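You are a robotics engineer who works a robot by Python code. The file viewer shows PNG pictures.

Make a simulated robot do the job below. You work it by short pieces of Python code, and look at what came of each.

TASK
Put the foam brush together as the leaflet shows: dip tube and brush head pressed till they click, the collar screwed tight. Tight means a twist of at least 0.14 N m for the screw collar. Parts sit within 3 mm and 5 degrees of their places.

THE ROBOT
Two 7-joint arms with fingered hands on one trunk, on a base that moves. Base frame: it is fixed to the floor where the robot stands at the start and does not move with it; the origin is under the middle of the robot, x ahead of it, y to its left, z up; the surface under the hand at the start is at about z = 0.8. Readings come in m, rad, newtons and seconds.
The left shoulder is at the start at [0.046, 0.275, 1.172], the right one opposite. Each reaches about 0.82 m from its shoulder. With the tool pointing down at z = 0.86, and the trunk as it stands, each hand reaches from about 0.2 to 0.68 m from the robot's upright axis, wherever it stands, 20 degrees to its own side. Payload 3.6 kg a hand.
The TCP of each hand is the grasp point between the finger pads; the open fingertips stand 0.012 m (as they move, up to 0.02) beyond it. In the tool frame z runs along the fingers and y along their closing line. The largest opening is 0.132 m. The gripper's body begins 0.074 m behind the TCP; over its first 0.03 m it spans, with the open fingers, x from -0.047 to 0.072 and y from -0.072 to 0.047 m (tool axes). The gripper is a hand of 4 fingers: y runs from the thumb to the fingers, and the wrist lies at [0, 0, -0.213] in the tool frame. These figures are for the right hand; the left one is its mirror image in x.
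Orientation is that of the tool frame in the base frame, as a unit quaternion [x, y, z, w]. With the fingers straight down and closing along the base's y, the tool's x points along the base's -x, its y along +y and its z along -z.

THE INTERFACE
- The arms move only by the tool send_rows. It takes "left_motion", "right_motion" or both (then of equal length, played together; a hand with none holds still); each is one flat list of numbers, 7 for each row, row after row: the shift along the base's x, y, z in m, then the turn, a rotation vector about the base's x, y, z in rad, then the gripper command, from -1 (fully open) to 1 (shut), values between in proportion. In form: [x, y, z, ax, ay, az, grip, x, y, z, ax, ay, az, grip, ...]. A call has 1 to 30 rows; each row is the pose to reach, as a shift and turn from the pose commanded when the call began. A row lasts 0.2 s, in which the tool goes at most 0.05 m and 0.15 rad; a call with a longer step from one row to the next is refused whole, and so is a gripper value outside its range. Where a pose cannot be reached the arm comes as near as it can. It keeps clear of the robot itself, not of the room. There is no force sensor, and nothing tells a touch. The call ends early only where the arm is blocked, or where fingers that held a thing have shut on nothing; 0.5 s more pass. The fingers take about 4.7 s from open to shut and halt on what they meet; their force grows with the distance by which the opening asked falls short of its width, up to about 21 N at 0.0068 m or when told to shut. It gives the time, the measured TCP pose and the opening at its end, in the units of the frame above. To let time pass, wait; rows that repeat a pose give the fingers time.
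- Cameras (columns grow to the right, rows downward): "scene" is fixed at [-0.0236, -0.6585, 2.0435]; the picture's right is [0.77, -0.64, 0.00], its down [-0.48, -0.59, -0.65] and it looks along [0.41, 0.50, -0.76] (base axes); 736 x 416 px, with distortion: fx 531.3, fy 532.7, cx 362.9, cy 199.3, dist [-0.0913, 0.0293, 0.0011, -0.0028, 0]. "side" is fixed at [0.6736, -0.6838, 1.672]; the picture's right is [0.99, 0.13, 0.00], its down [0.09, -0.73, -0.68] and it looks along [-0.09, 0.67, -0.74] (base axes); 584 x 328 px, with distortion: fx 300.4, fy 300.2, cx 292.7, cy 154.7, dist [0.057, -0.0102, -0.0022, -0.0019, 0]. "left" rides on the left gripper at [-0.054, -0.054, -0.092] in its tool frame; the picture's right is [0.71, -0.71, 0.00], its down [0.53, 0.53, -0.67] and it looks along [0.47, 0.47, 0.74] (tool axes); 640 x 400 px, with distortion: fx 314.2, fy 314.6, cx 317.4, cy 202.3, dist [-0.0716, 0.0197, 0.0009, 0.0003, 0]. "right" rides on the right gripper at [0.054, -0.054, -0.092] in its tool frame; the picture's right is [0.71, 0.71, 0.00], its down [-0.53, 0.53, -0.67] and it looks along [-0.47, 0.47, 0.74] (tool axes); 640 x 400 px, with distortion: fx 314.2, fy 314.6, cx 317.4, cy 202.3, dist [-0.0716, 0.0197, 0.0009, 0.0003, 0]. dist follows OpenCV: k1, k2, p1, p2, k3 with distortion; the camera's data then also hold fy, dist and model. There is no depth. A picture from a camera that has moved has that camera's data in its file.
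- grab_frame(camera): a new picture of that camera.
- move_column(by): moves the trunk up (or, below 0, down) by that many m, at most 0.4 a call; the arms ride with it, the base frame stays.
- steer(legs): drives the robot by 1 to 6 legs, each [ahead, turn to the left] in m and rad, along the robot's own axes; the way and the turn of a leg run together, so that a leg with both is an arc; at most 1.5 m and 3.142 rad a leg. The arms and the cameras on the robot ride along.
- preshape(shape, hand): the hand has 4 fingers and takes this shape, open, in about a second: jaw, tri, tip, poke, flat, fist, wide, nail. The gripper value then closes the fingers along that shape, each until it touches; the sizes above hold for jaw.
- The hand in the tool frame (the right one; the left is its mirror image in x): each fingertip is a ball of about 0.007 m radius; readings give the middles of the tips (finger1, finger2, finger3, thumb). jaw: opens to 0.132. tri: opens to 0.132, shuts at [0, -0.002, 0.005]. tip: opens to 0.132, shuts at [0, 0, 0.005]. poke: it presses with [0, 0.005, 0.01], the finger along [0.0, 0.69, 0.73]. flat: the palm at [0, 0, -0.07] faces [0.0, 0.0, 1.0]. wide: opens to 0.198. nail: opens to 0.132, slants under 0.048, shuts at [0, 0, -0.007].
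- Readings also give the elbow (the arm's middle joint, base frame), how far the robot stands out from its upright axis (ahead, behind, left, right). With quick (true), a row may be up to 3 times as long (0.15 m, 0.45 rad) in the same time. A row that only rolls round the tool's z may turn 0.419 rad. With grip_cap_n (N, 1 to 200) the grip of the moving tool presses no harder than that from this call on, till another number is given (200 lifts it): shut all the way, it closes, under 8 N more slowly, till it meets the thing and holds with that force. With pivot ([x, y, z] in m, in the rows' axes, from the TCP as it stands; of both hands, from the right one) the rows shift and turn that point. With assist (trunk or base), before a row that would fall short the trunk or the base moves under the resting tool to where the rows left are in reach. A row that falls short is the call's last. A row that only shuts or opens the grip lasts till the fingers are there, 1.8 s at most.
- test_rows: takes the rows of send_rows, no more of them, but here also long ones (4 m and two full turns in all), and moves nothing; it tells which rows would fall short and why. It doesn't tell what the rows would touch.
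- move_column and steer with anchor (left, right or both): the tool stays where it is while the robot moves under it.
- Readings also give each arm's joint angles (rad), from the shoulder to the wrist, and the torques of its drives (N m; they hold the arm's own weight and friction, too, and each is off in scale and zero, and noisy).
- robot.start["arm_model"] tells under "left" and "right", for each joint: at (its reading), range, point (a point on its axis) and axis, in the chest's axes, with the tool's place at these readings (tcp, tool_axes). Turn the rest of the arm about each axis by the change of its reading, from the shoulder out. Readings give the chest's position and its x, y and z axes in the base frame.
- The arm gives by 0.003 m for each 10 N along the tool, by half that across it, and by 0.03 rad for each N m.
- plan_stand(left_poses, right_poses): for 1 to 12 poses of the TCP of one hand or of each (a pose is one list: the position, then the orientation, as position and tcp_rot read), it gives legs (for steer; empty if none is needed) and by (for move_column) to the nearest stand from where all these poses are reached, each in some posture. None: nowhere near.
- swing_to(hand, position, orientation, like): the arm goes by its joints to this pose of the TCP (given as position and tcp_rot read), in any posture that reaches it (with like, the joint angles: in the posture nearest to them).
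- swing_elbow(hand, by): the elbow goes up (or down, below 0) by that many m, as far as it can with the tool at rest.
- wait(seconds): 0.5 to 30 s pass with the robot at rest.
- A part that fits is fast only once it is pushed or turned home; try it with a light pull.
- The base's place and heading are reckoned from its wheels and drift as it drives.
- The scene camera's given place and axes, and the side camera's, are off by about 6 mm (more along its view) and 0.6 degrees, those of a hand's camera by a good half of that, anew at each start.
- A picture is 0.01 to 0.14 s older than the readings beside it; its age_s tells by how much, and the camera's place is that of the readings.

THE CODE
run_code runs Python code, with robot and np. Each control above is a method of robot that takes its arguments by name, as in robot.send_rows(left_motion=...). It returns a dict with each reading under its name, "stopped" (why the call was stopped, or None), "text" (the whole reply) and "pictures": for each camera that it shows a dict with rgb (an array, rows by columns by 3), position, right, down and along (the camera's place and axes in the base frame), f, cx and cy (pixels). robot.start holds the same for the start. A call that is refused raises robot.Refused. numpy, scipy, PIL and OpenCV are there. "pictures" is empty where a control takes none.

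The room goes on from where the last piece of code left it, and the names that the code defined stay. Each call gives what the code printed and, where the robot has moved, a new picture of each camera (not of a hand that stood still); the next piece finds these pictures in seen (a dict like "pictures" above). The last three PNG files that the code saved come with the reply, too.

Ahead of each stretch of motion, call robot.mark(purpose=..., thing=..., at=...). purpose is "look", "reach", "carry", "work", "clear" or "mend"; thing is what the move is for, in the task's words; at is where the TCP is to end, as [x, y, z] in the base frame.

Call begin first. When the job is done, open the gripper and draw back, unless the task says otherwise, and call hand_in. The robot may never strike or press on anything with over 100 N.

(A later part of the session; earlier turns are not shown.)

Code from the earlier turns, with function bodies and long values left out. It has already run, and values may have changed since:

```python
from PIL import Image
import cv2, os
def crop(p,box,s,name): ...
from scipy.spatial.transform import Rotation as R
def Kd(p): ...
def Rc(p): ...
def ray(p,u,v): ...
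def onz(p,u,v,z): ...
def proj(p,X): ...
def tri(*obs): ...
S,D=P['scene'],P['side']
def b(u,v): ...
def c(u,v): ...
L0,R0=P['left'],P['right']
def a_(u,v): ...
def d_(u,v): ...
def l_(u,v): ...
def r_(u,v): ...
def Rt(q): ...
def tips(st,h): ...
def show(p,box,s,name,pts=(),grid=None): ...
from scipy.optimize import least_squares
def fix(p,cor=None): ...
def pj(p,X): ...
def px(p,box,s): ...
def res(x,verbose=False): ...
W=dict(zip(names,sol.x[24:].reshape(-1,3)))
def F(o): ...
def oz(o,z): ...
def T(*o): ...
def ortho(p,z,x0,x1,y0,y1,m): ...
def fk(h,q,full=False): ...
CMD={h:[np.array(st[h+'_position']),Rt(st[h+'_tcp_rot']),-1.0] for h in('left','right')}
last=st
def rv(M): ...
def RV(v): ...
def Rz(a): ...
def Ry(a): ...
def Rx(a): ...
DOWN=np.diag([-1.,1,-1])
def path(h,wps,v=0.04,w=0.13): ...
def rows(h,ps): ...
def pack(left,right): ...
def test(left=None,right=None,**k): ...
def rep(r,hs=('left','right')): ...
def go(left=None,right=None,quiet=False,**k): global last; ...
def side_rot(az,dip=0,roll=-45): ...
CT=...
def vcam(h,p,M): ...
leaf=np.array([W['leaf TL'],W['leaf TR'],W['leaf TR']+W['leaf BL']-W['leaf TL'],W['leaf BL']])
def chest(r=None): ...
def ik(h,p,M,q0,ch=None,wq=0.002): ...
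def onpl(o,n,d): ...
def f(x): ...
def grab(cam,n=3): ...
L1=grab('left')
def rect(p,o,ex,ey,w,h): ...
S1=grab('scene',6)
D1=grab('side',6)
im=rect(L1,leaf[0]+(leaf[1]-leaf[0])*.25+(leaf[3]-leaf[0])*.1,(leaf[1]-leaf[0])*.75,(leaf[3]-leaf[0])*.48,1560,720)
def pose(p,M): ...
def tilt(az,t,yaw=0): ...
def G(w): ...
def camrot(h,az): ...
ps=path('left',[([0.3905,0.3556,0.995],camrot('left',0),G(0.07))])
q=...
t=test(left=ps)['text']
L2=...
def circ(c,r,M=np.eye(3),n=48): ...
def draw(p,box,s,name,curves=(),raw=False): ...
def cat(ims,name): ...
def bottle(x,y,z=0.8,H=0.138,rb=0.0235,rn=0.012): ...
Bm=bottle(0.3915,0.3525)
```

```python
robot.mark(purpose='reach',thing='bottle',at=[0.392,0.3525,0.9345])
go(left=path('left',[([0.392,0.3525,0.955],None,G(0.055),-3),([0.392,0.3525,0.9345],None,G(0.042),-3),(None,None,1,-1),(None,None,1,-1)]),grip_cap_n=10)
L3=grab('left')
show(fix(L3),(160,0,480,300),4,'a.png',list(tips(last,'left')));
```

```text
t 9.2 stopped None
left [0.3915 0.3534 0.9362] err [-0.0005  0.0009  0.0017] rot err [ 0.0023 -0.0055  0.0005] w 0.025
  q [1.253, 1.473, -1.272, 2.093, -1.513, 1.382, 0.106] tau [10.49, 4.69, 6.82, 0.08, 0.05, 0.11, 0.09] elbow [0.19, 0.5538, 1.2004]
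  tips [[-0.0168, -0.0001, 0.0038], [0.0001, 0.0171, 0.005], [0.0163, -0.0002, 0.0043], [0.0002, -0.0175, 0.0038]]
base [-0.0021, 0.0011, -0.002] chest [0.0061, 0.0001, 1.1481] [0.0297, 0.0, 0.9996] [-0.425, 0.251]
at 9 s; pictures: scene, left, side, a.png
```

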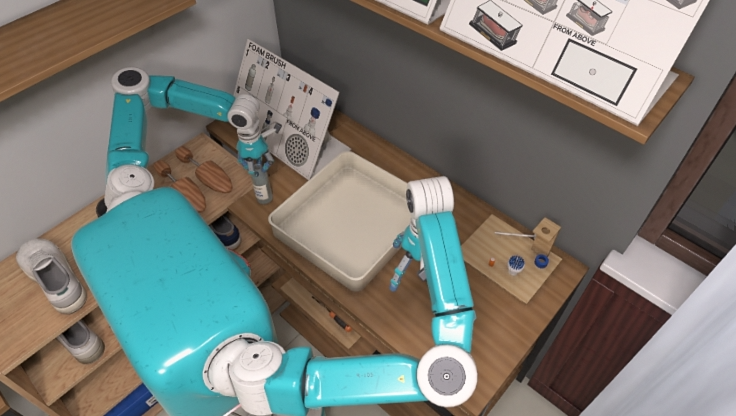

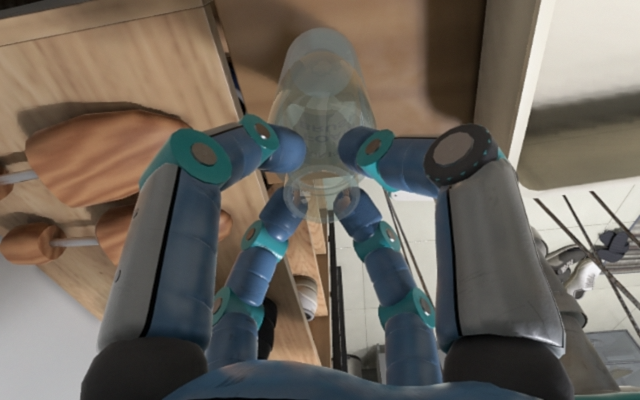

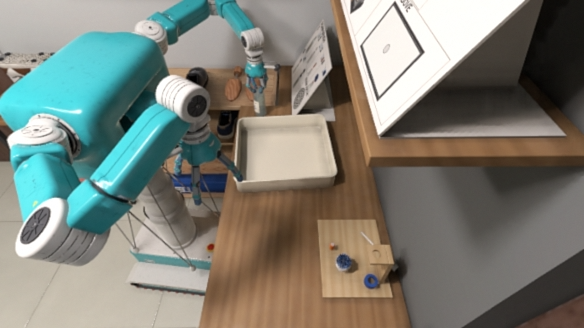

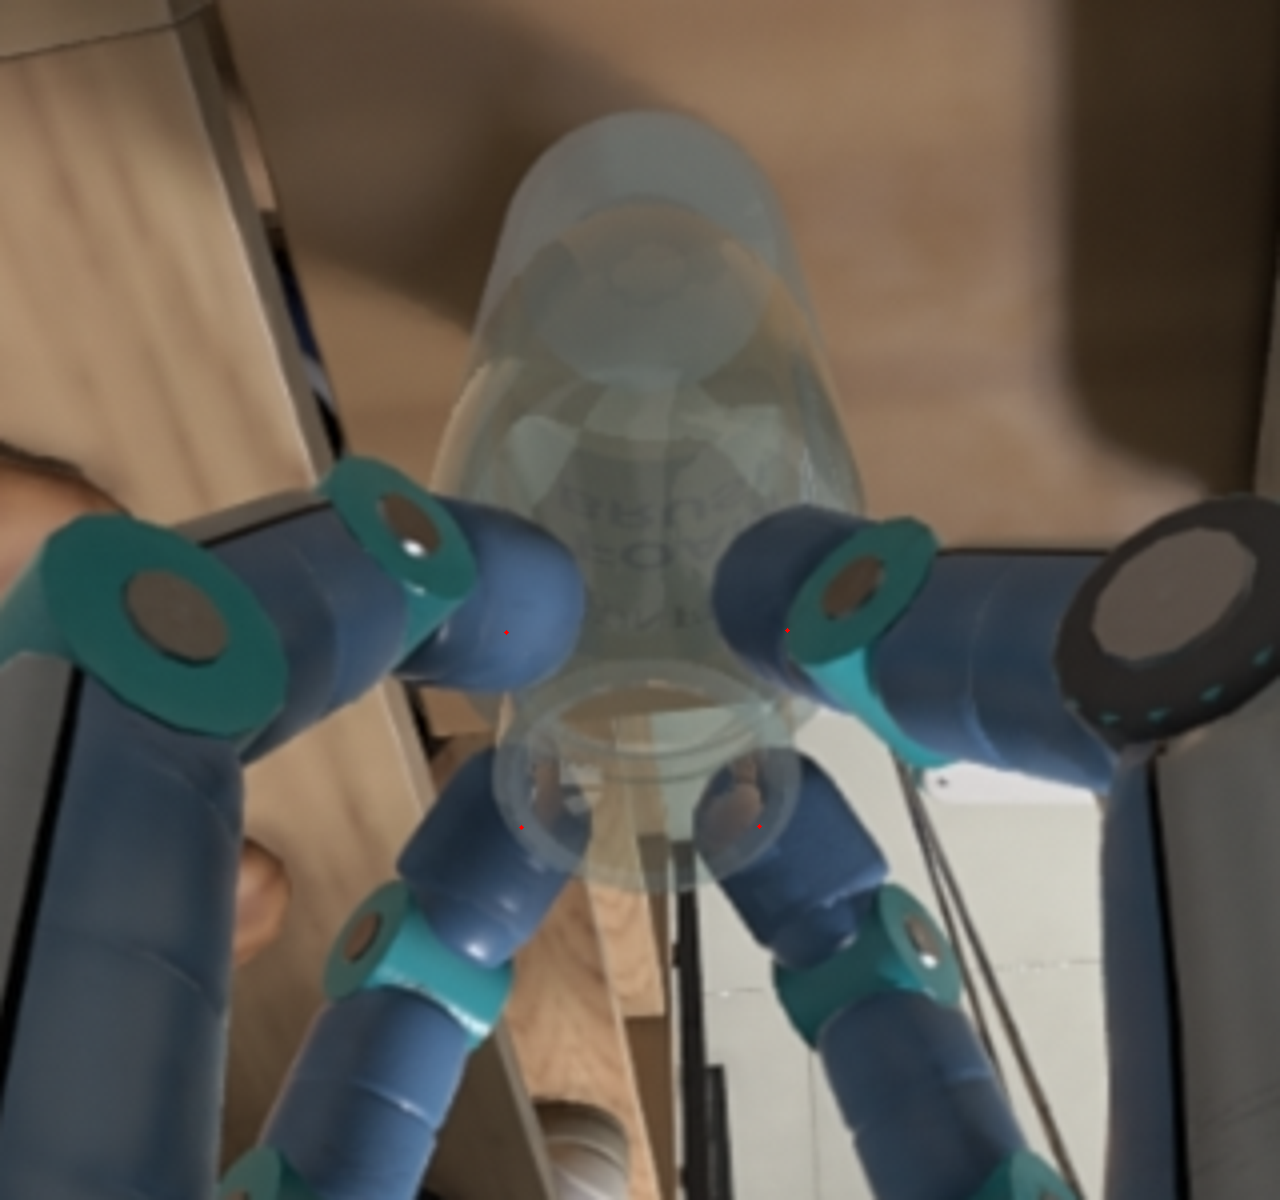

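```python
def ortho2(p,z,x0,x1,y0,y1,m,g=0.2):
    xs=np.arange(x1,x0,-m);ys=np.arange(y1,y0,-m)
    Gd=np.stack(list(np.meshgrid(xs,ys,indexing='ij'))+[np.full((len(xs),len(ys)),z)],-1).reshape(-1,3)
    q=fix(p);uv=pj(q,Gd);cc=(Gd-q['position'])@Rc(q);uv[(cc[:,2]<=0)|(np.hypot(cc[:,0],cc[:,1])>1.5*cc[:,2])]=-10
    uv=uv.reshape(len(xs),len(ys),2).astype(np.float32)
    im=cv2.remap(p['rgb'],uv[...,0],uv[...,1],cv2.INTER_CUBIC)
    for x in np.arange(np.ceil(x0/g)*g,x1,g): cv2.line(im,(0,int(round((x1-x)/m))),(3000,int(round((x1-x)/m))),(255,255,0),1); cv2.putText(im,'%.2f'%x,(0,int((x1-x)/m)),0,.4,(255,0,0))
    for y in np.arange(np.ceil(y0/g)*g,y1,g): cv2.line(im,(int(round((y1-y)/m)),0),(int(round((y1-y)/m)),3000),(255,255,0),1); cv2.putText(im,'%.2f'%y,(int((y1-y)/m),15),0,.4,(255,0,0))
    return im
cat([ortho2(p,0,-1.2,0.6,-1.3,0.6,0.0025) for p in (L2,D)],'a.png')
cat([ortho2(p,0,-1.2,0.6,-1.3,0.6,0.0025) for p in (L3,L0)],'b.png')
l2=px(L2,(0,0),2.4);print('rear left fender',oz(l2(851,404),0.1),oz(l2(851,404),0.07))
show(L3,(500,160,640,400),4,'c.png');
```

```text
rear left fender [-0.2389  0.2205  0.1   ] [-0.2603  0.2164  0.07  ]
at 9 s; pictures: a.png, b.png, c.png
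```

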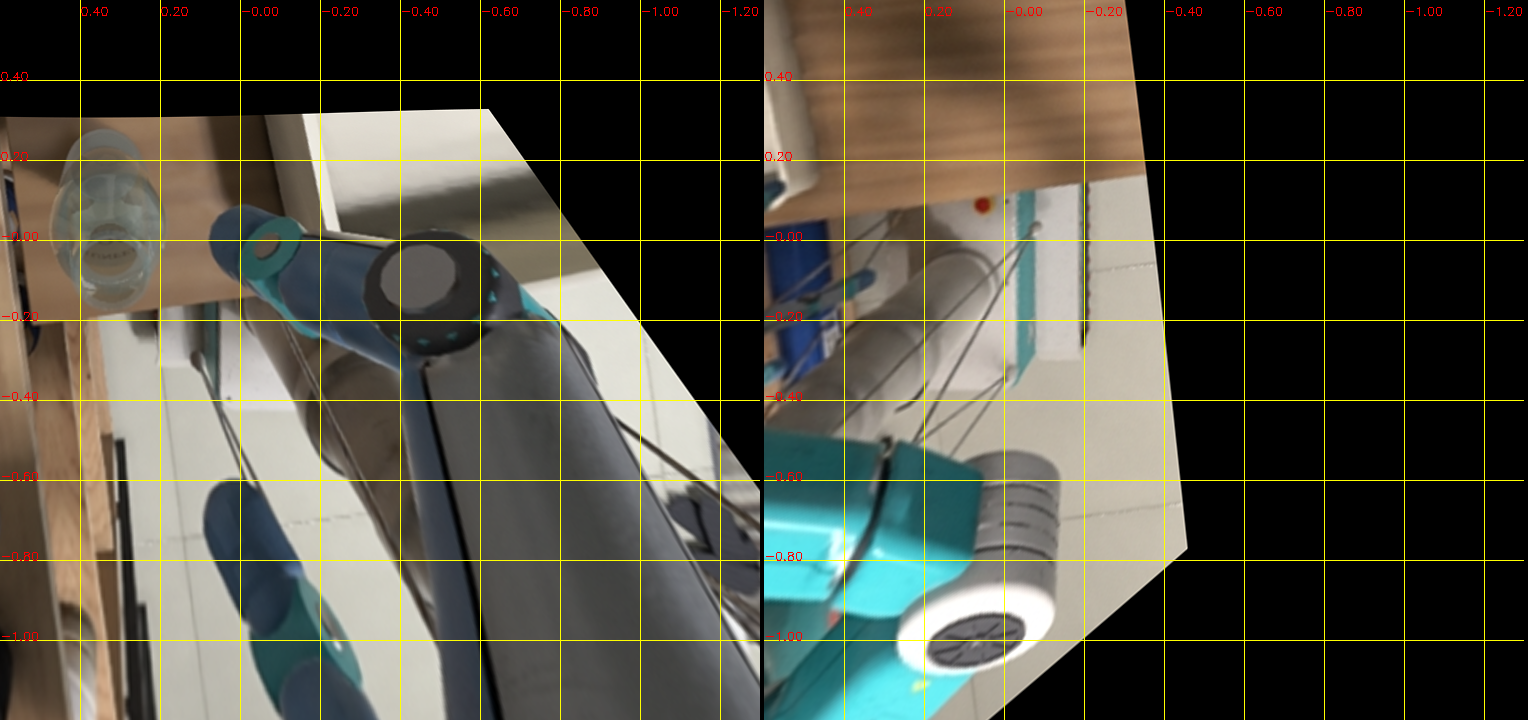

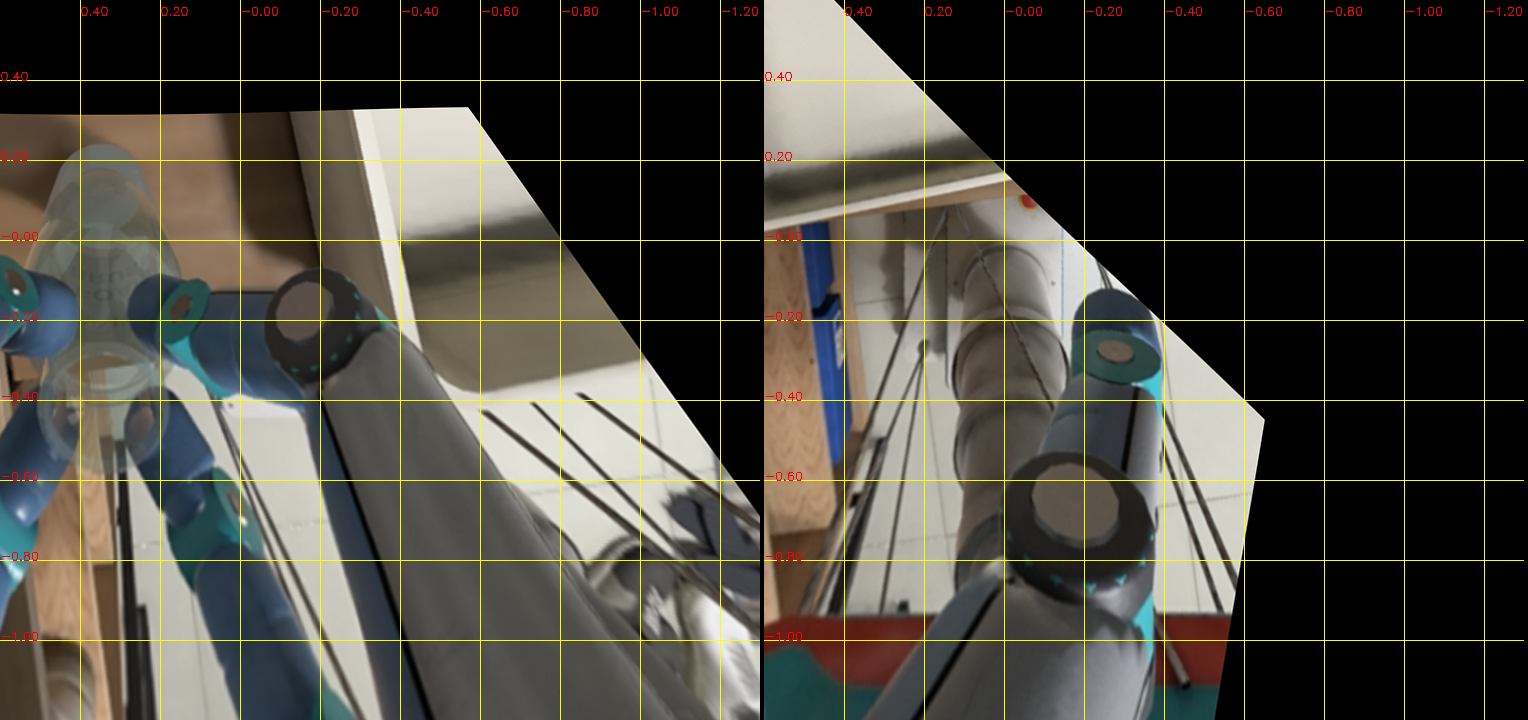

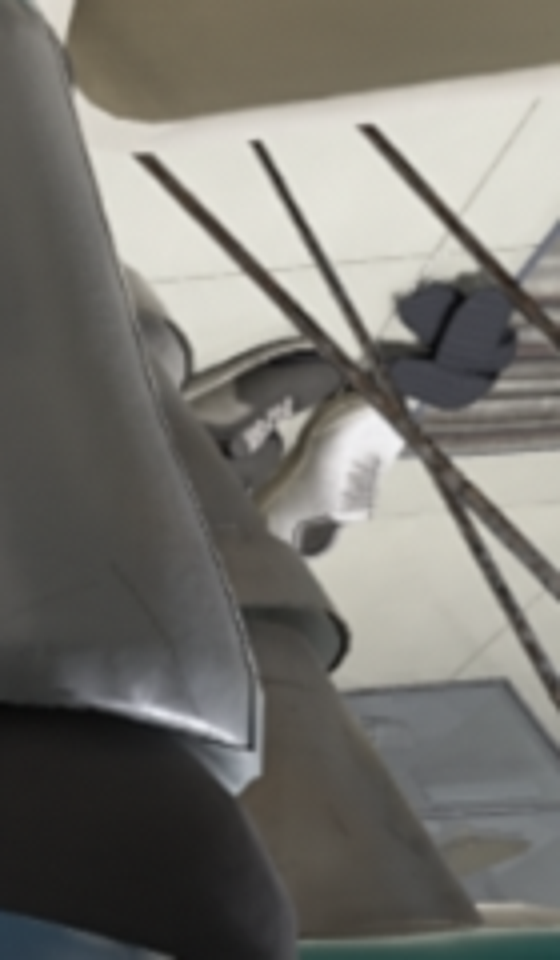

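```python
robot.mark(purpose='carry',thing='bottle',at=[0.508,-0.242,0.936])
go(left=path('left',[([0.392,0.3525,0.945],None,1,-1),([0.388,0.358,1.03],None,1,-3)]))
L4=grab('left')
cat([show(L3,(240,0,400,240),4,None),show(L4,(240,0,400,240),4,None)],'a.png')
```

```text
t: 10.8
left_position: [0.3876, 0.3571, 1.0321]
left_tcp_rot: [-0.383, 0.924, 0.0, 0.003]
left_width: 0.0105
left_shape: jaw
left_fingertips: [[-0.0119, 0.0004, 0.0056], [0.0003, 0.0117, 0.0053], [0.0114, 0.0002, 0.0044], [-0.0007, -0.0129, 0.0053]]
left_joint angles: [1.401, 1.543, -1.15, 2.066, -1.319, 1.581, 0.063]
left_joint torques: [9.8, 3.79, 6.47, -0.74, 0.04, 0.05, 0.08]
left_elbow: [0.1735, 0.5569, 1.2347]
right_position: [0.4244, -0.2722, 1.1329]
right_tcp_rot: [0.0, 1.0, 0.001, -0.001]
right_width: 0.132
right_shape: jaw
right_fingertips: [[0.072, 0.0003, 0.0047], [-0.0003, 0.0716, 0.0056], [-0.072, -0.0005, 0.0049], [-0.0004, -0.0727, 0.0046]]
right_joint angles: [1.463, 1.131, -0.777, 1.801, -1.311, 2.011, 2.641]
right_joint torques: [12.82, 3.56, 5.39, -0.42, -0.05, 0.0, -0.06]
right_elbow: [0.2734, -0.4843, 1.2188]
left joints allow a turn about the tool's z of: [2.967, -2.967]
trunk travel left (down, up): [-0.424, 0.252]
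robot x, y, heading: [-0.0021, 0.0011, -0.002]
stands out: [0.504, 0.25, 0.627, 0.559]
chest position: [0.0061, 0.0001, 1.1481]
chest axes: [[0.9996, 0.0, -0.0297], [0.0, 1.0, 0.0], [0.0297, 0.0, 0.9996]]
stopped in row 4 (left hand): the held thing left the tool; the commanded pose is now the measured one
t 10.8 stopped stopped in row 4 (left hand): the held thing left the tool; the commanded pose is now the measured one
left [0.3876 0.3571 1.0321] err [-0.0004 -0.0009  0.0021] rot err [ 0.0023 -0.0055  0.0005] w 0.0105
  q [1.401, 1.543, -1.15, 2.066, -1.319, 1.581, 0.063] tau [9.8, 3.79, 6.47, -0.74, 0.04, 0.05, 0.08] elbow [0.1735, 0.5569, 1.2347]
  tips [[-0.0119, 0.0004, 0.0056], [0.0003, 0.0117, 0.0053], [0.0114, 0.0002, 0.0044], [-0.0007, -0.0129, 0.0053]]
base [-0.0021, 0.0011, -0.002] chest [0.0061, 0.0001, 1.1481] [0.0297, 0.0, 0.9996] [-0.424, 0.252]
at 12 s; pictures: scene, left, side, a.png
```

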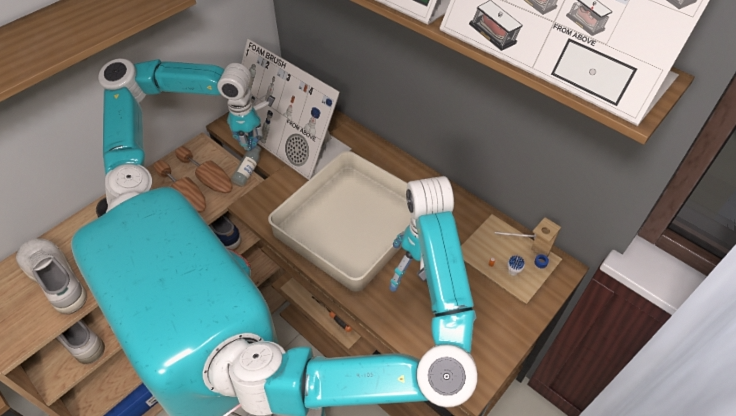

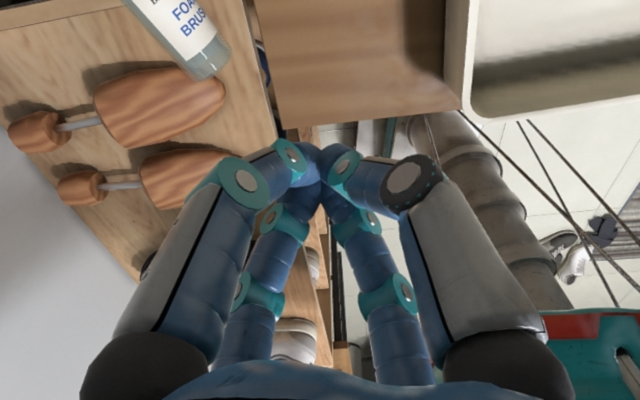

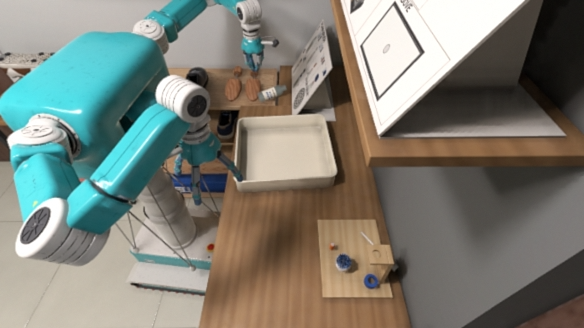

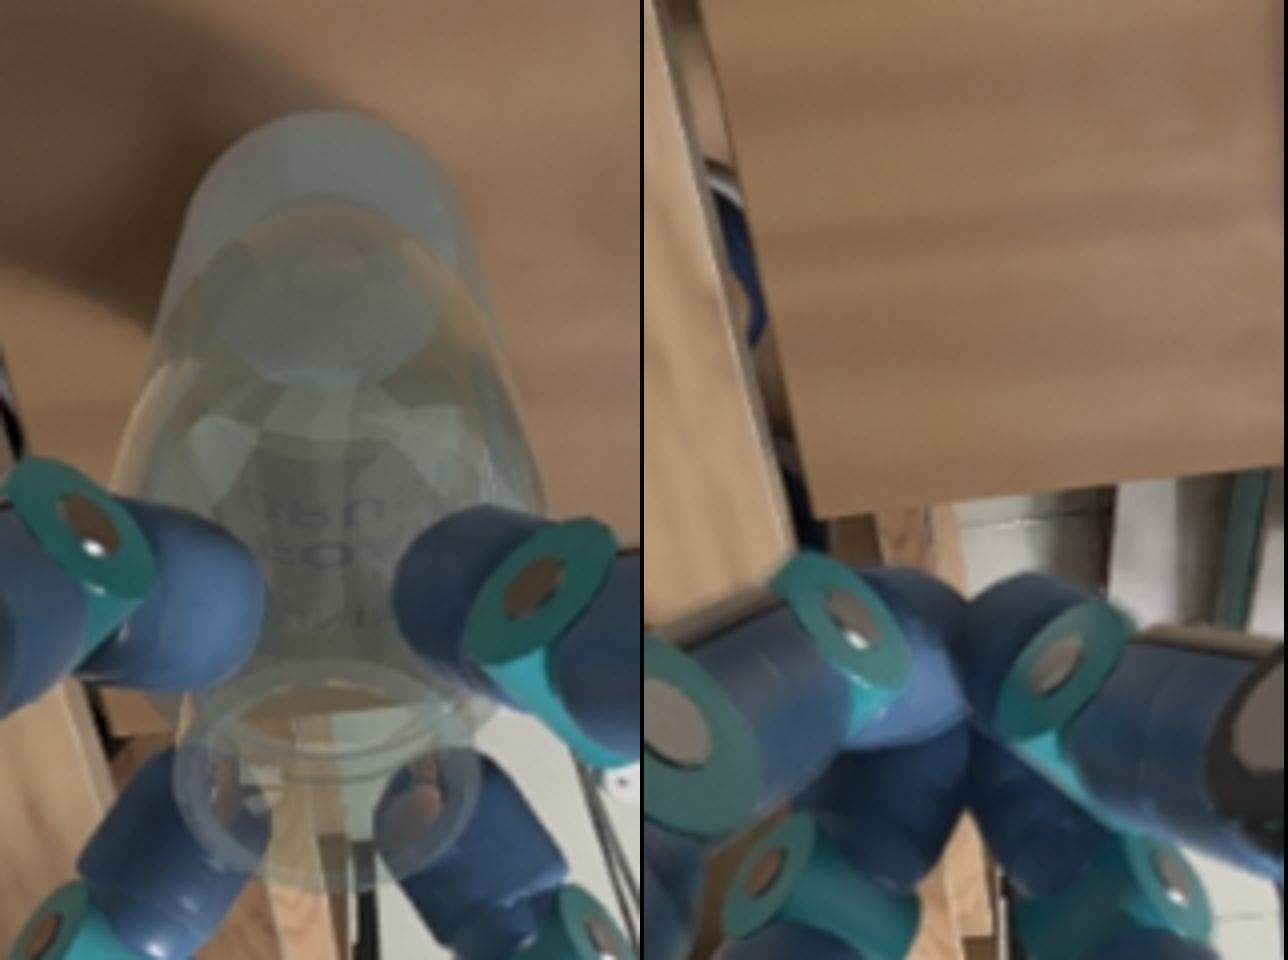

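```python
def sync(h,r=None,g=None):
    r=r or last;CMD[h]=[np.array(r[h+'_position']),Rt(r[h+'_tcp_rot']),CMD[h][2] if g is None else g]
sync('left')
r=robot.grab_frame(camera='left');print(r['text'])
L5=grab('left');S2=grab('scene',4);D2=grab('side',4)
cat([show(S1,(150,130,290,220),5.5,None),show(S2,(150,130,290,220),5.5,None)],'a.png')
cat([show(D1,(210,55,310,125),7.5,None),show(D2,(210,55,310,125),7.5,None)],'b.png')
show(L5,(0,0,400,240),3.9,'c.png');print(np.abs(L5['rgb'].astype(int)-L4['rgb'])[:90,120:240].mean())
```

```text
taken
10.483981481481482
at 12 s; pictures: a.png, b.png, c.png
```

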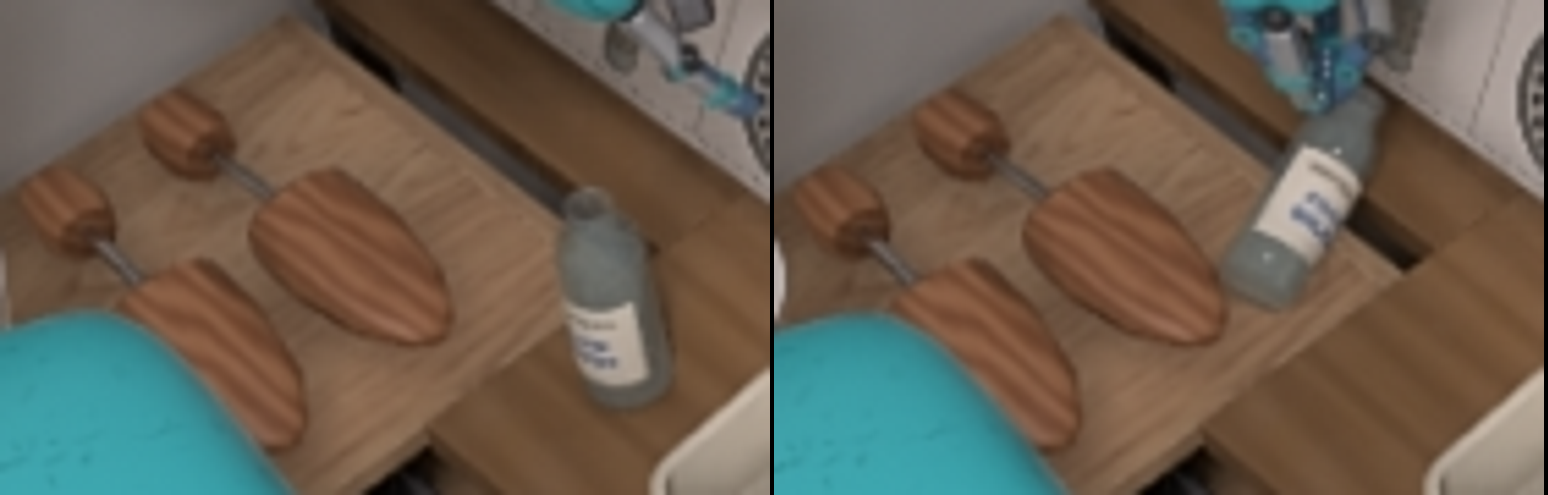

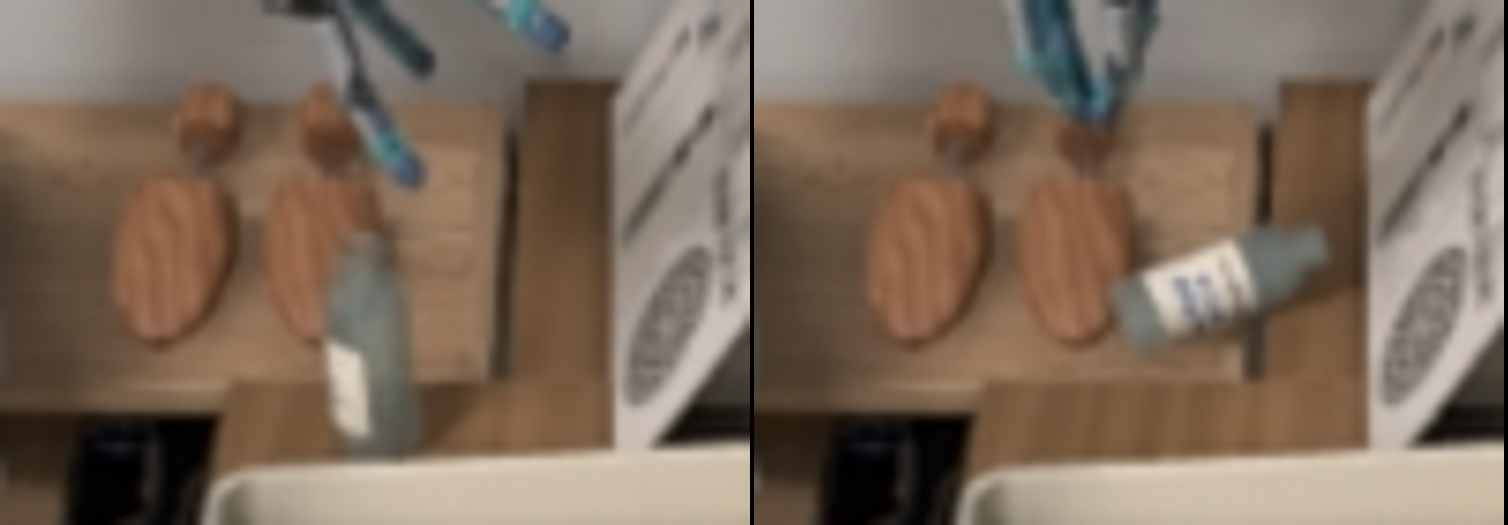

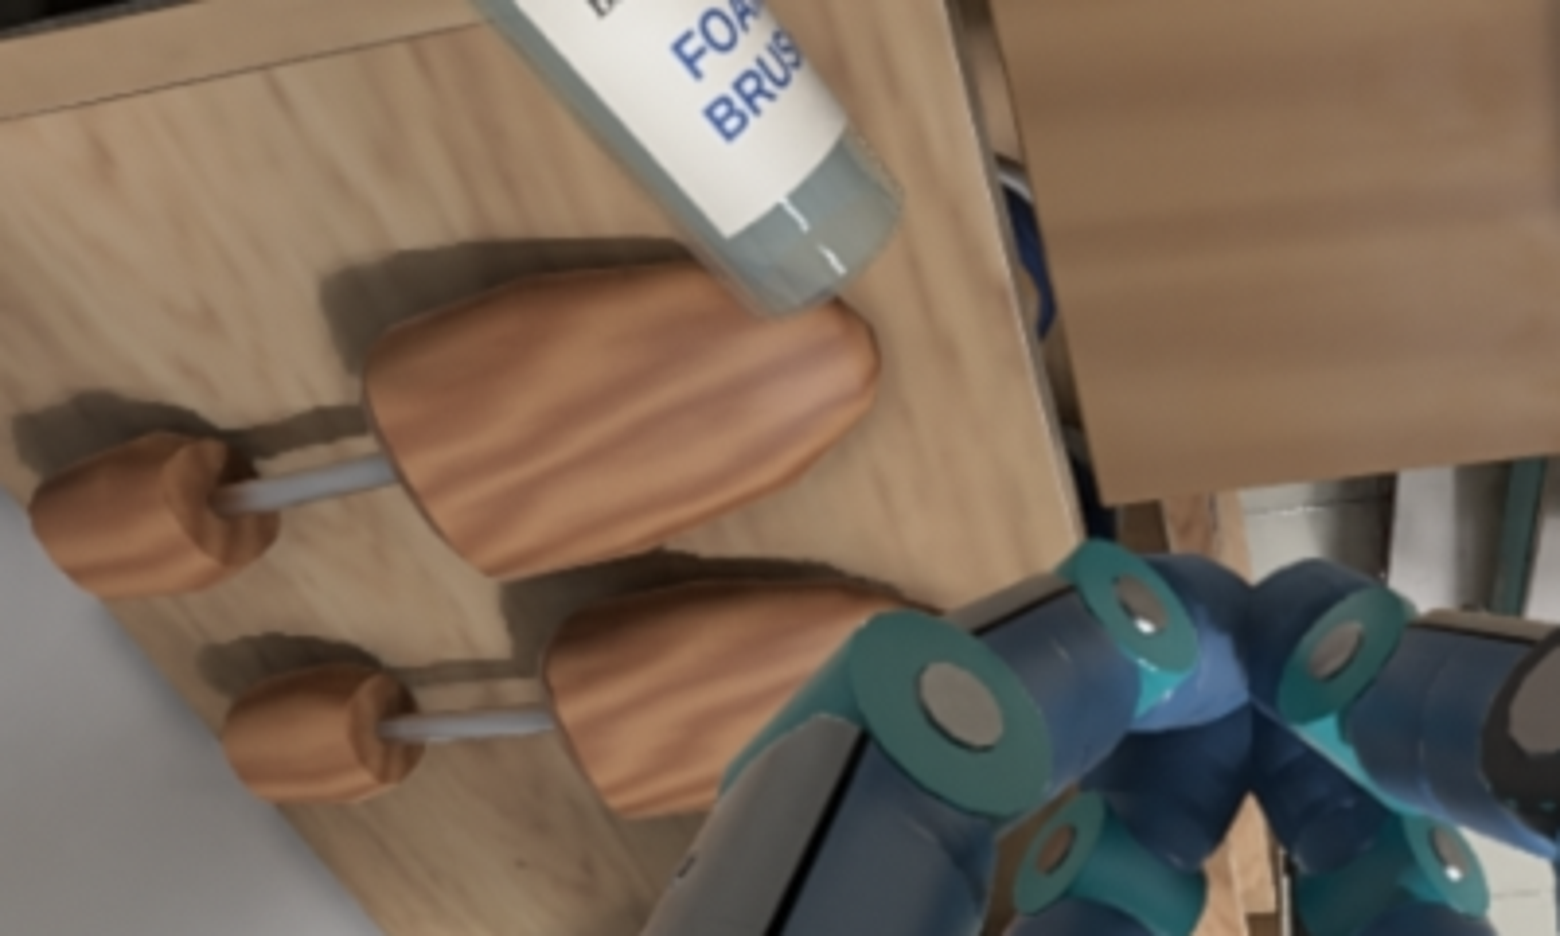

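```python
L6=grab('left');print('still?',np.abs(L5['rgb'].astype(int)-L6['rgb'])[:90,120:240].mean())
s55=lambda u,v:px(S2,(150,130),5.5)(u-774,v); d75=lambda u,v:px(D2,(210,55),7.5)(u-754,v); l5=px(L5,(0,0),3.9)
print('label corner',T(s55(1255,230),d75(1143,275),l5(727,238)))
print('label corner top',T(s55(1305,146),d75(1235,240)))
print('toe',T(s55(1214,336),d75(1084,342),l5(878,362)))
print('rack corner',T(s55(1060,15),d75(1256,105)))
def zrot(a,x=None):
    a=np.array(a,float)/np.linalg.norm(a);x=np.cross([0,0,1.],a) if x is None else np.array(x,float)
    if np.linalg.norm(x)<1e-3: x=np.array([1.,0,0])
    x=x-a*(a@x);x/=np.linalg.norm(x);return np.stack([x,np.cross(a,x),a],1)
def lathe(o,a,prof,n=48):
    M=zrot(a);return [circ(np.array(o)+M[:,2]*h,r,M,n) for h,r in prof]
BP=[(0.002,0.024),(0.018,0.024),(0.078,0.024),(0.105,0.024),(0.122,0.0135),(0.14,0.0135)]
def dirv(az,el): return np.array([np.cos(np.radians(el))*np.cos(np.radians(az)),np.cos(np.radians(el))*np.sin(np.radians(az)),np.sin(np.radians(el))])
def linedist(ob,o,a):
    c0,r=ray(*F(ob));n=np.cross(r,a);return abs((o-c0)@n)/np.linalg.norm(n)
def circdist(ob,c,r,a):
    uv=pj(fix(ob[0]),circ(c,r,zrot(a),360));d=np.linalg.norm(uv-ob[1:],axis=1);i=d.argmin();t=uv[(i+1)%360]-uv[i-1];t/=np.linalg.norm(t)+1e-12
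    e=np.array(ob[1:])-uv[i];return t[0]*e[1]-t[1]*e[0]
def f(x):
    o=x[:3];a=dirv(x[3]*100,x[4]*100)
    r=[(linedist(ob,o,a)-0.024)/0.0005 for ob in (l5(467,0),l5(740,298),l5(768,0),l5(897,185))]
    r+=[(linedist(ob,o,a)-0.024)/0.0015 for ob in (s55(1226,255),s55(1290,140),s55(1303,292),s55(1368,178),d75(1125,280),d75(1235,234),d75(1160,347),d75(1270,303))]
    r+=[circdist(ob,o,0.0235,a) for ob in (l5(850,277),s55(1255,302),d75(1121,328))]
    r+=[circdist(d75(1327,243),o+0.14*a,0.0135,a)]
    return r
s=least_squares(f,[0.35,0.47,0.815,.25,.05],x_scale=0.01,diff_step=1e-4);print(s.x,np.round(s.fun,1))
bo,ba=s.x[:3],dirv(s.x[3]*100,s.x[4]*100)
Bm=lathe(bo,ba,BP)
cat([draw(L5,(100,0,260,120),4,None,Bm),draw(S2,(220,135,275,195),8,None,Bm),draw(D2,(250,75,295,110),10,None,Bm)],'a.png')
cat([ortho2(L5,0.80,0.24,0.46,0.38,0.62,0.0003,0.02),ortho2(L2,0.80,0.24,0.46,0.38,0.62,0.0003,0.02)],'b.png')
```

```text
still? 5.570123456790124
label corner (array([0.3723, 0.4764, 0.8305]), [0.0013, 0.0003, 0.0014])
label corner top (array([0.4263, 0.5046, 0.8415]), [0.0006, 0.0006])
toe (array([0.3277, 0.4612, 0.7861]), [0.0011, 0.005, 0.0045])
rack corner (array([0.3916, 0.7745, 0.7726]), [0.0008, 0.0008])
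[0.3598 0.4642 0.8026 0.2534 0.1461] [ 1.6  1.4  2.2 -0.3 -1.1  0.7  1.2  0.4 -0.6 -0.6 -0.3  0.5 -0.3 -0.5  0.6  0. ]
at 12 s; pictures: a.png, b.png
```

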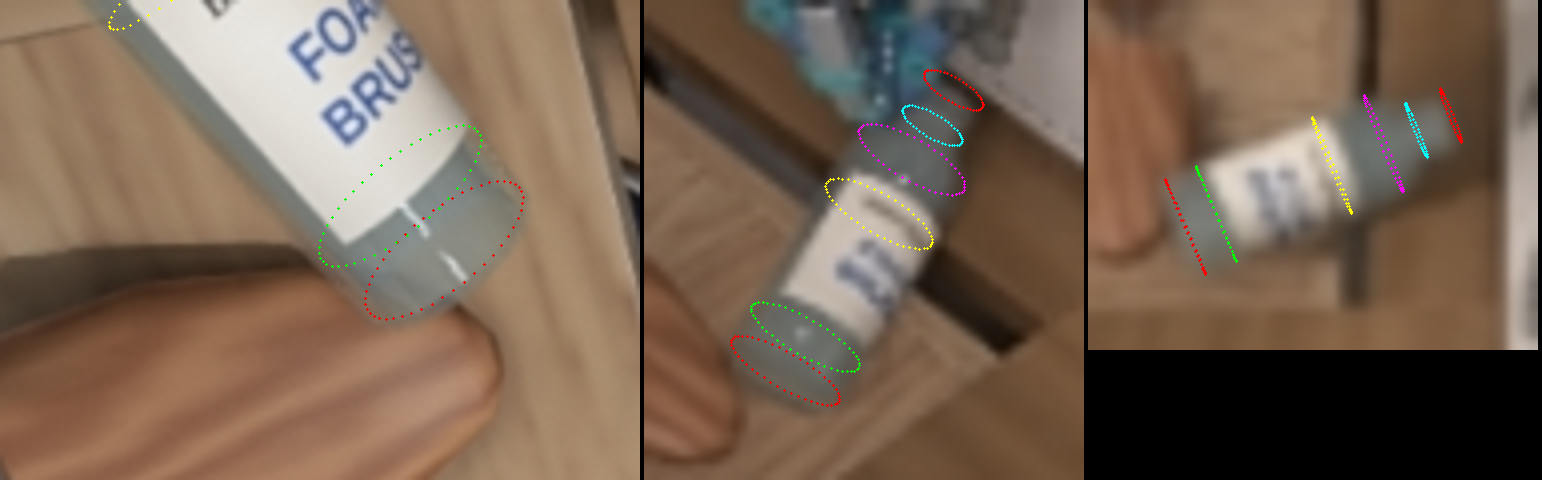

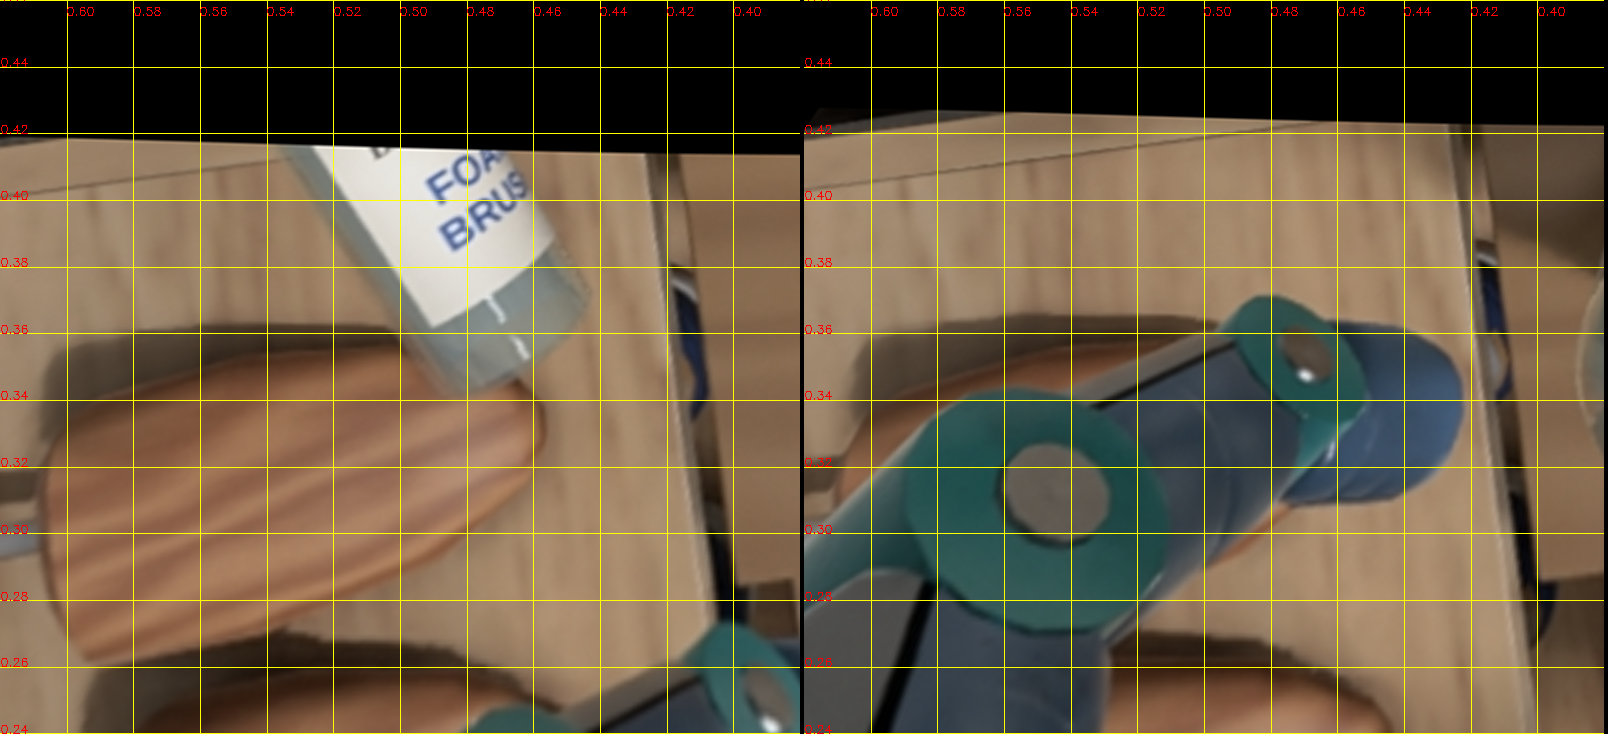

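```python
g_=lambda p:cv2.cvtColor(p['rgb'][:90,120:240],cv2.COLOR_RGB2GRAY).astype(np.float32)
print('shift',cv2.phaseCorrelate(g_(L4),g_(L6)))
MB=side_rot(25.3,90-15+8,135)
PB=bo+0.066*ba
print(PB,MB[:,2],MB@CT['left'][0])
ps=path('left',[(PB-0.075*MB[:,2],MB,G(0.094),-17)])
q=np.array(last['left_joint angles'])
for p,M,g in ps[::4]:
    q,e,pp=ik('left',p,M,q);print(q.round(2),round(e,4),'elbow',pp[3])
t=test(left=ps)['text'];print(t)
if t.startswith('every'):
    robot.mark(purpose='mend',thing='bottle',at=PB.tolist())
    go(left=ps);L7=grab('left')
    draw(L7,(120,0,520,260),3.8,'a.png',lathe(bo,ba,BP)+[tips(last,'left')+0.075*MB[:,2]])
```

```text
shift ((-0.07388560738674244, 0.019423911931788496), 0.9026100409472431)
[0.4175 0.4915 0.8193] [ 0.1102  0.0521 -0.9925] [-0.0433  0.0646  0.0912]
[ 1.38  1.56 -1.17  2.06 -1.34  1.55  0.16] 0.0 elbow [0.1695 0.557  1.234 ]
[ 1.3   1.62 -1.21  2.05 -1.41  1.43  0.53] 0.0 elbow [0.1506 0.5657 1.2291]
[ 1.22  1.65 -1.26  2.02 -1.47  1.31  0.93] 0.0 elbow [0.1382 0.5711 1.2239]
[ 1.15  1.66 -1.31  1.97 -1.54  1.21  1.33] 0.0 elbow [0.1327 0.5742 1.2168]
[ 1.09  1.65 -1.34  1.89 -1.6   1.13  1.75] 0.0 elbow [0.1337 0.5757 1.2068]
every row is in reach
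left fingertips at the last pose, as now bent (base frame): [[0.403, 0.491, 0.885], [0.408, 0.482, 0.885], [0.417, 0.486, 0.886], [0.412, 0.495, 0.887]]
t 15.5 stopped None
left [0.4087 0.4895 0.8932] err [-0.0005  0.0019 -0.0005] rot err [-0.001  -0.0041  0.0012] w 0.0904
  q [1.077, 1.658, -1.326, 1.901, -1.6, 1.127, 1.752] tau [8.48, 6.54, 6.53, -0.42, -0.02, 0.06, 0.06] elbow [0.1302, 0.577, 1.2074]
  tips [[-0.0524, 0.0004, 0.0052], [-0.0004, 0.0533, 0.0049], [0.0533, -0.0002, 0.0058], [0.0005, -0.0535, 0.004]]
base [-0.0021, 0.0011, -0.002] chest [0.0069, -0.0004, 1.1475] [0.0293, 0.0, 0.9996] [-0.424, 0.252]
at 15 s; pictures: scene, left, side, a.png
```

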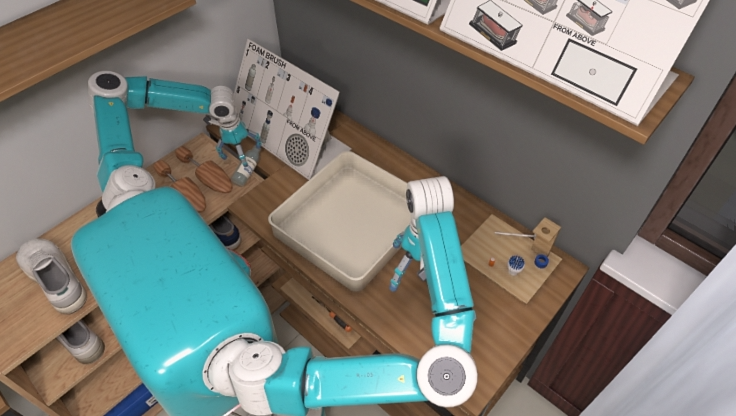

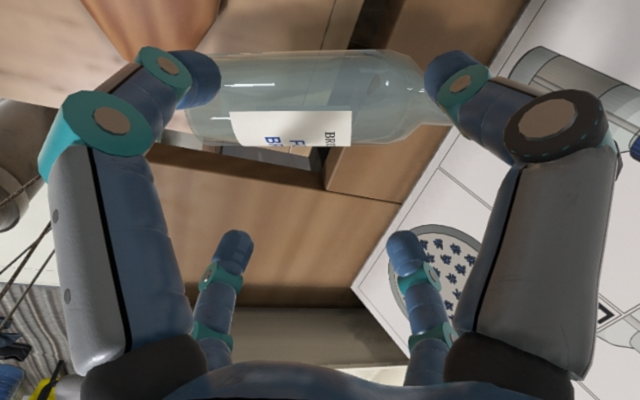

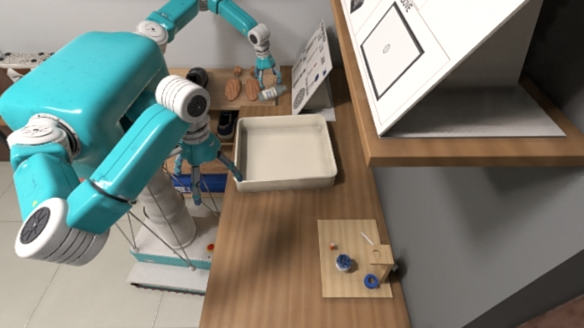

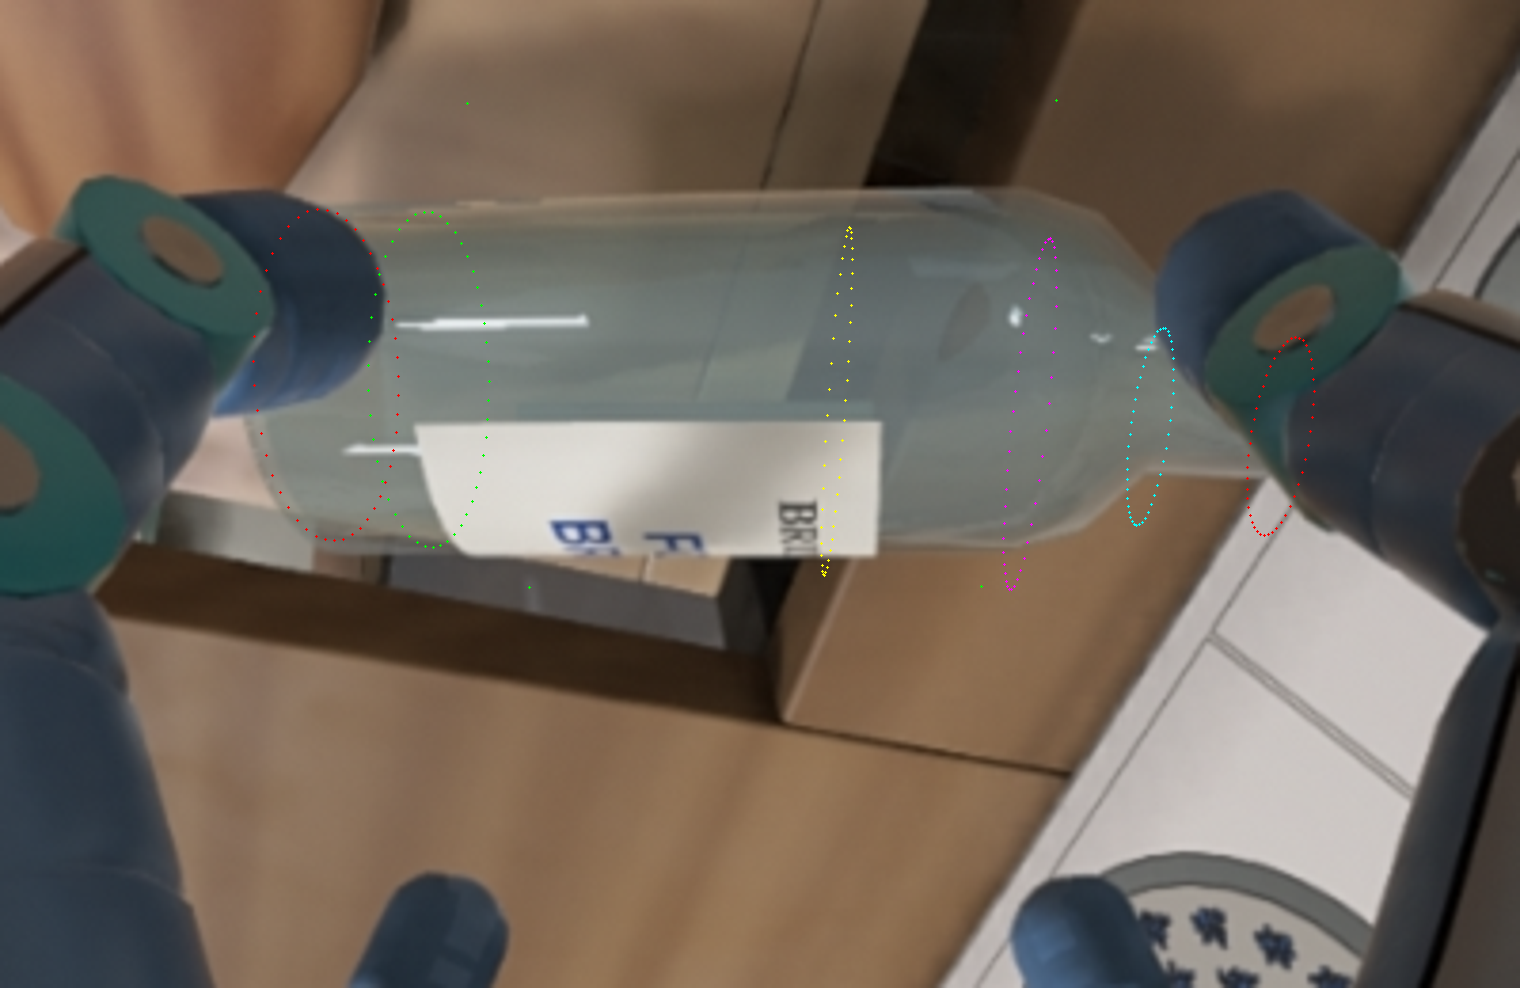

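```python
l7=px(L7,(120,0),3.8)
print('label corner',T(l7(415,424),l5(727,238)))
print('label corner top',T(l7(882,421),s55(1305,146),d75(1235,240)))
def f(x):
    o=x[:3];a=dirv(x[3]*100,x[4]*100);rb=x[5]
    r=[(linedist(ob,o,a)-rb)/0.0005 for ob in (l5(467,0),l5(740,298),l5(768,0),l5(897,185))]
    r+=[(linedist(ob,o,a)-rb)/0.0003 for ob in (l7(370,203),l7(1000,186),l7(340,551),l7(1000,546))]
    r+=[(linedist(ob,o,a)-rb)/0.003 for ob in (s55(1226,255),s55(1290,140),s55(1303,292),s55(1368,178),d75(1125,280),d75(1235,234),d75(1160,347),d75(1270,303))]
    r+=[circdist(ob,o,rb-.001,a) for ob in (l5(850,277),l7(256,470))]
    return r
s=least_squares(f,[0.36,0.464,0.80,.28,.15,.024],x_scale=0.01,diff_step=1e-4);print(s.x,np.round(s.fun,1))
bo,ba=s.x[:3],dirv(s.x[3]*100,s.x[4]*100);baz,bel=s.x[3:5]*100
print('neck r',linedist(l7(1160,473),bo,ba),linedist(l7(1250,479),bo,ba))
def along(ob,o,a):
    c0,r=ray(*F(ob));x=np.linalg.lstsq(np.stack([a,-r],1),c0-o,rcond=None)[0];return round(x[0],4),round(linedist(ob,o,a),4)
for uv in [(1020,186),(1100,212),(1155,272),(1020,545),(1085,525),(1148,474),(1260,480)]: print(along(l7(*uv),bo,ba))
PB=bo+0.064*ba;MB=side_rot(baz,90-bel+8,135)
print(PB,[(PB+MB@np.array(t)+0.002*MB[:,2]).round(3) for t in last['left_fingertips']])
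```

```text
label corner (array([0.3727, 0.4769, 0.8327]), [0.0006, 0.0006])
label corner top (array([0.4264, 0.5039, 0.8421]), [0.0002, 0.0007, 0.0005])
[0.3584 0.4631 0.8034 0.2757 0.0996 0.0248] [ 0.4 -0.8  1.5 -1.6  0.2  0.1  0.2 -0.  -0.9  0.3  0.4 -0.2 -0.7  0.4 -0.4 -1.  -0.2  0.1]
neck r 0.01421352609322349 0.015015144061106041
(np.float64(0.104), np.float64(0.0248))
(np.float64(0.1153), np.float64(0.0215))
(np.float64(0.1238), np.float64(0.0136))
(np.float64(0.1064), np.float64(0.0247))
(np.float64(0.1159), np.float64(0.0217))
(np.float64(0.1249), np.float64(0.0144))
(np.float64(0.1413), np.float64(0.0152))
[0.4142 0.4923 0.8145] [array([0.364, 0.508, 0.806]), array([0.398, 0.442, 0.806]), array([0.465, 0.477, 0.808]), array([0.431, 0.543, 0.81 ])]
at 15 s; pictures: none, as the robot has not moved
```

```python
MB=side_rot(baz,90-bel+3,135);PB=bo+0.063*ba+0.001*MB[:,2]+[0.0005,-0.0015,0]
robot.mark(purpose='mend',thing='bottle',at=PB.tolist())
go(left=path('left',[(PB-0.03*MB[:,2],MB,G(0.094),-2),(PB,MB,G(0.094),-3),(None,None,G(0.088),-1),(None,None,1,-1)]),grip_cap_n=12)
L8=grab('left')
BP=[(0.002,0.0248),(0.105,0.0248),(0.1155,0.0216),(0.1245,0.014),(0.142,0.014)]
draw(L8,(0,0,640,400),2.4,'a.png',lathe(bo,ba,BP));
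```

```text
t 18.9 stopped None
left [0.4137 0.4906 0.8132] err [-0.0003  0.0002 -0.0001] rot err [-0.0014  0.0004 -0.0077] w 0.0621
  q [0.953, 1.524, -1.377, 1.794, -1.723, 0.99, 1.82] tau [9.84, 7.19, 6.44, 0.25, -0.01, 0.09, 0.09] elbow [0.1572, 0.5719, 1.1673]
  tips [[-0.0366, 0.0006, 0.0045], [0.0004, 0.0363, 0.0052], [0.0345, 0.0003, 0.005], [-0.0005, -0.0361, 0.0039]]
base [-0.0021, 0.0011, -0.002] chest [0.0071, -0.0003, 1.1475] [0.0295, 0.0001, 0.9996] [-0.424, 0.252]
at 19 s; pictures: scene, left, side, a.png
```

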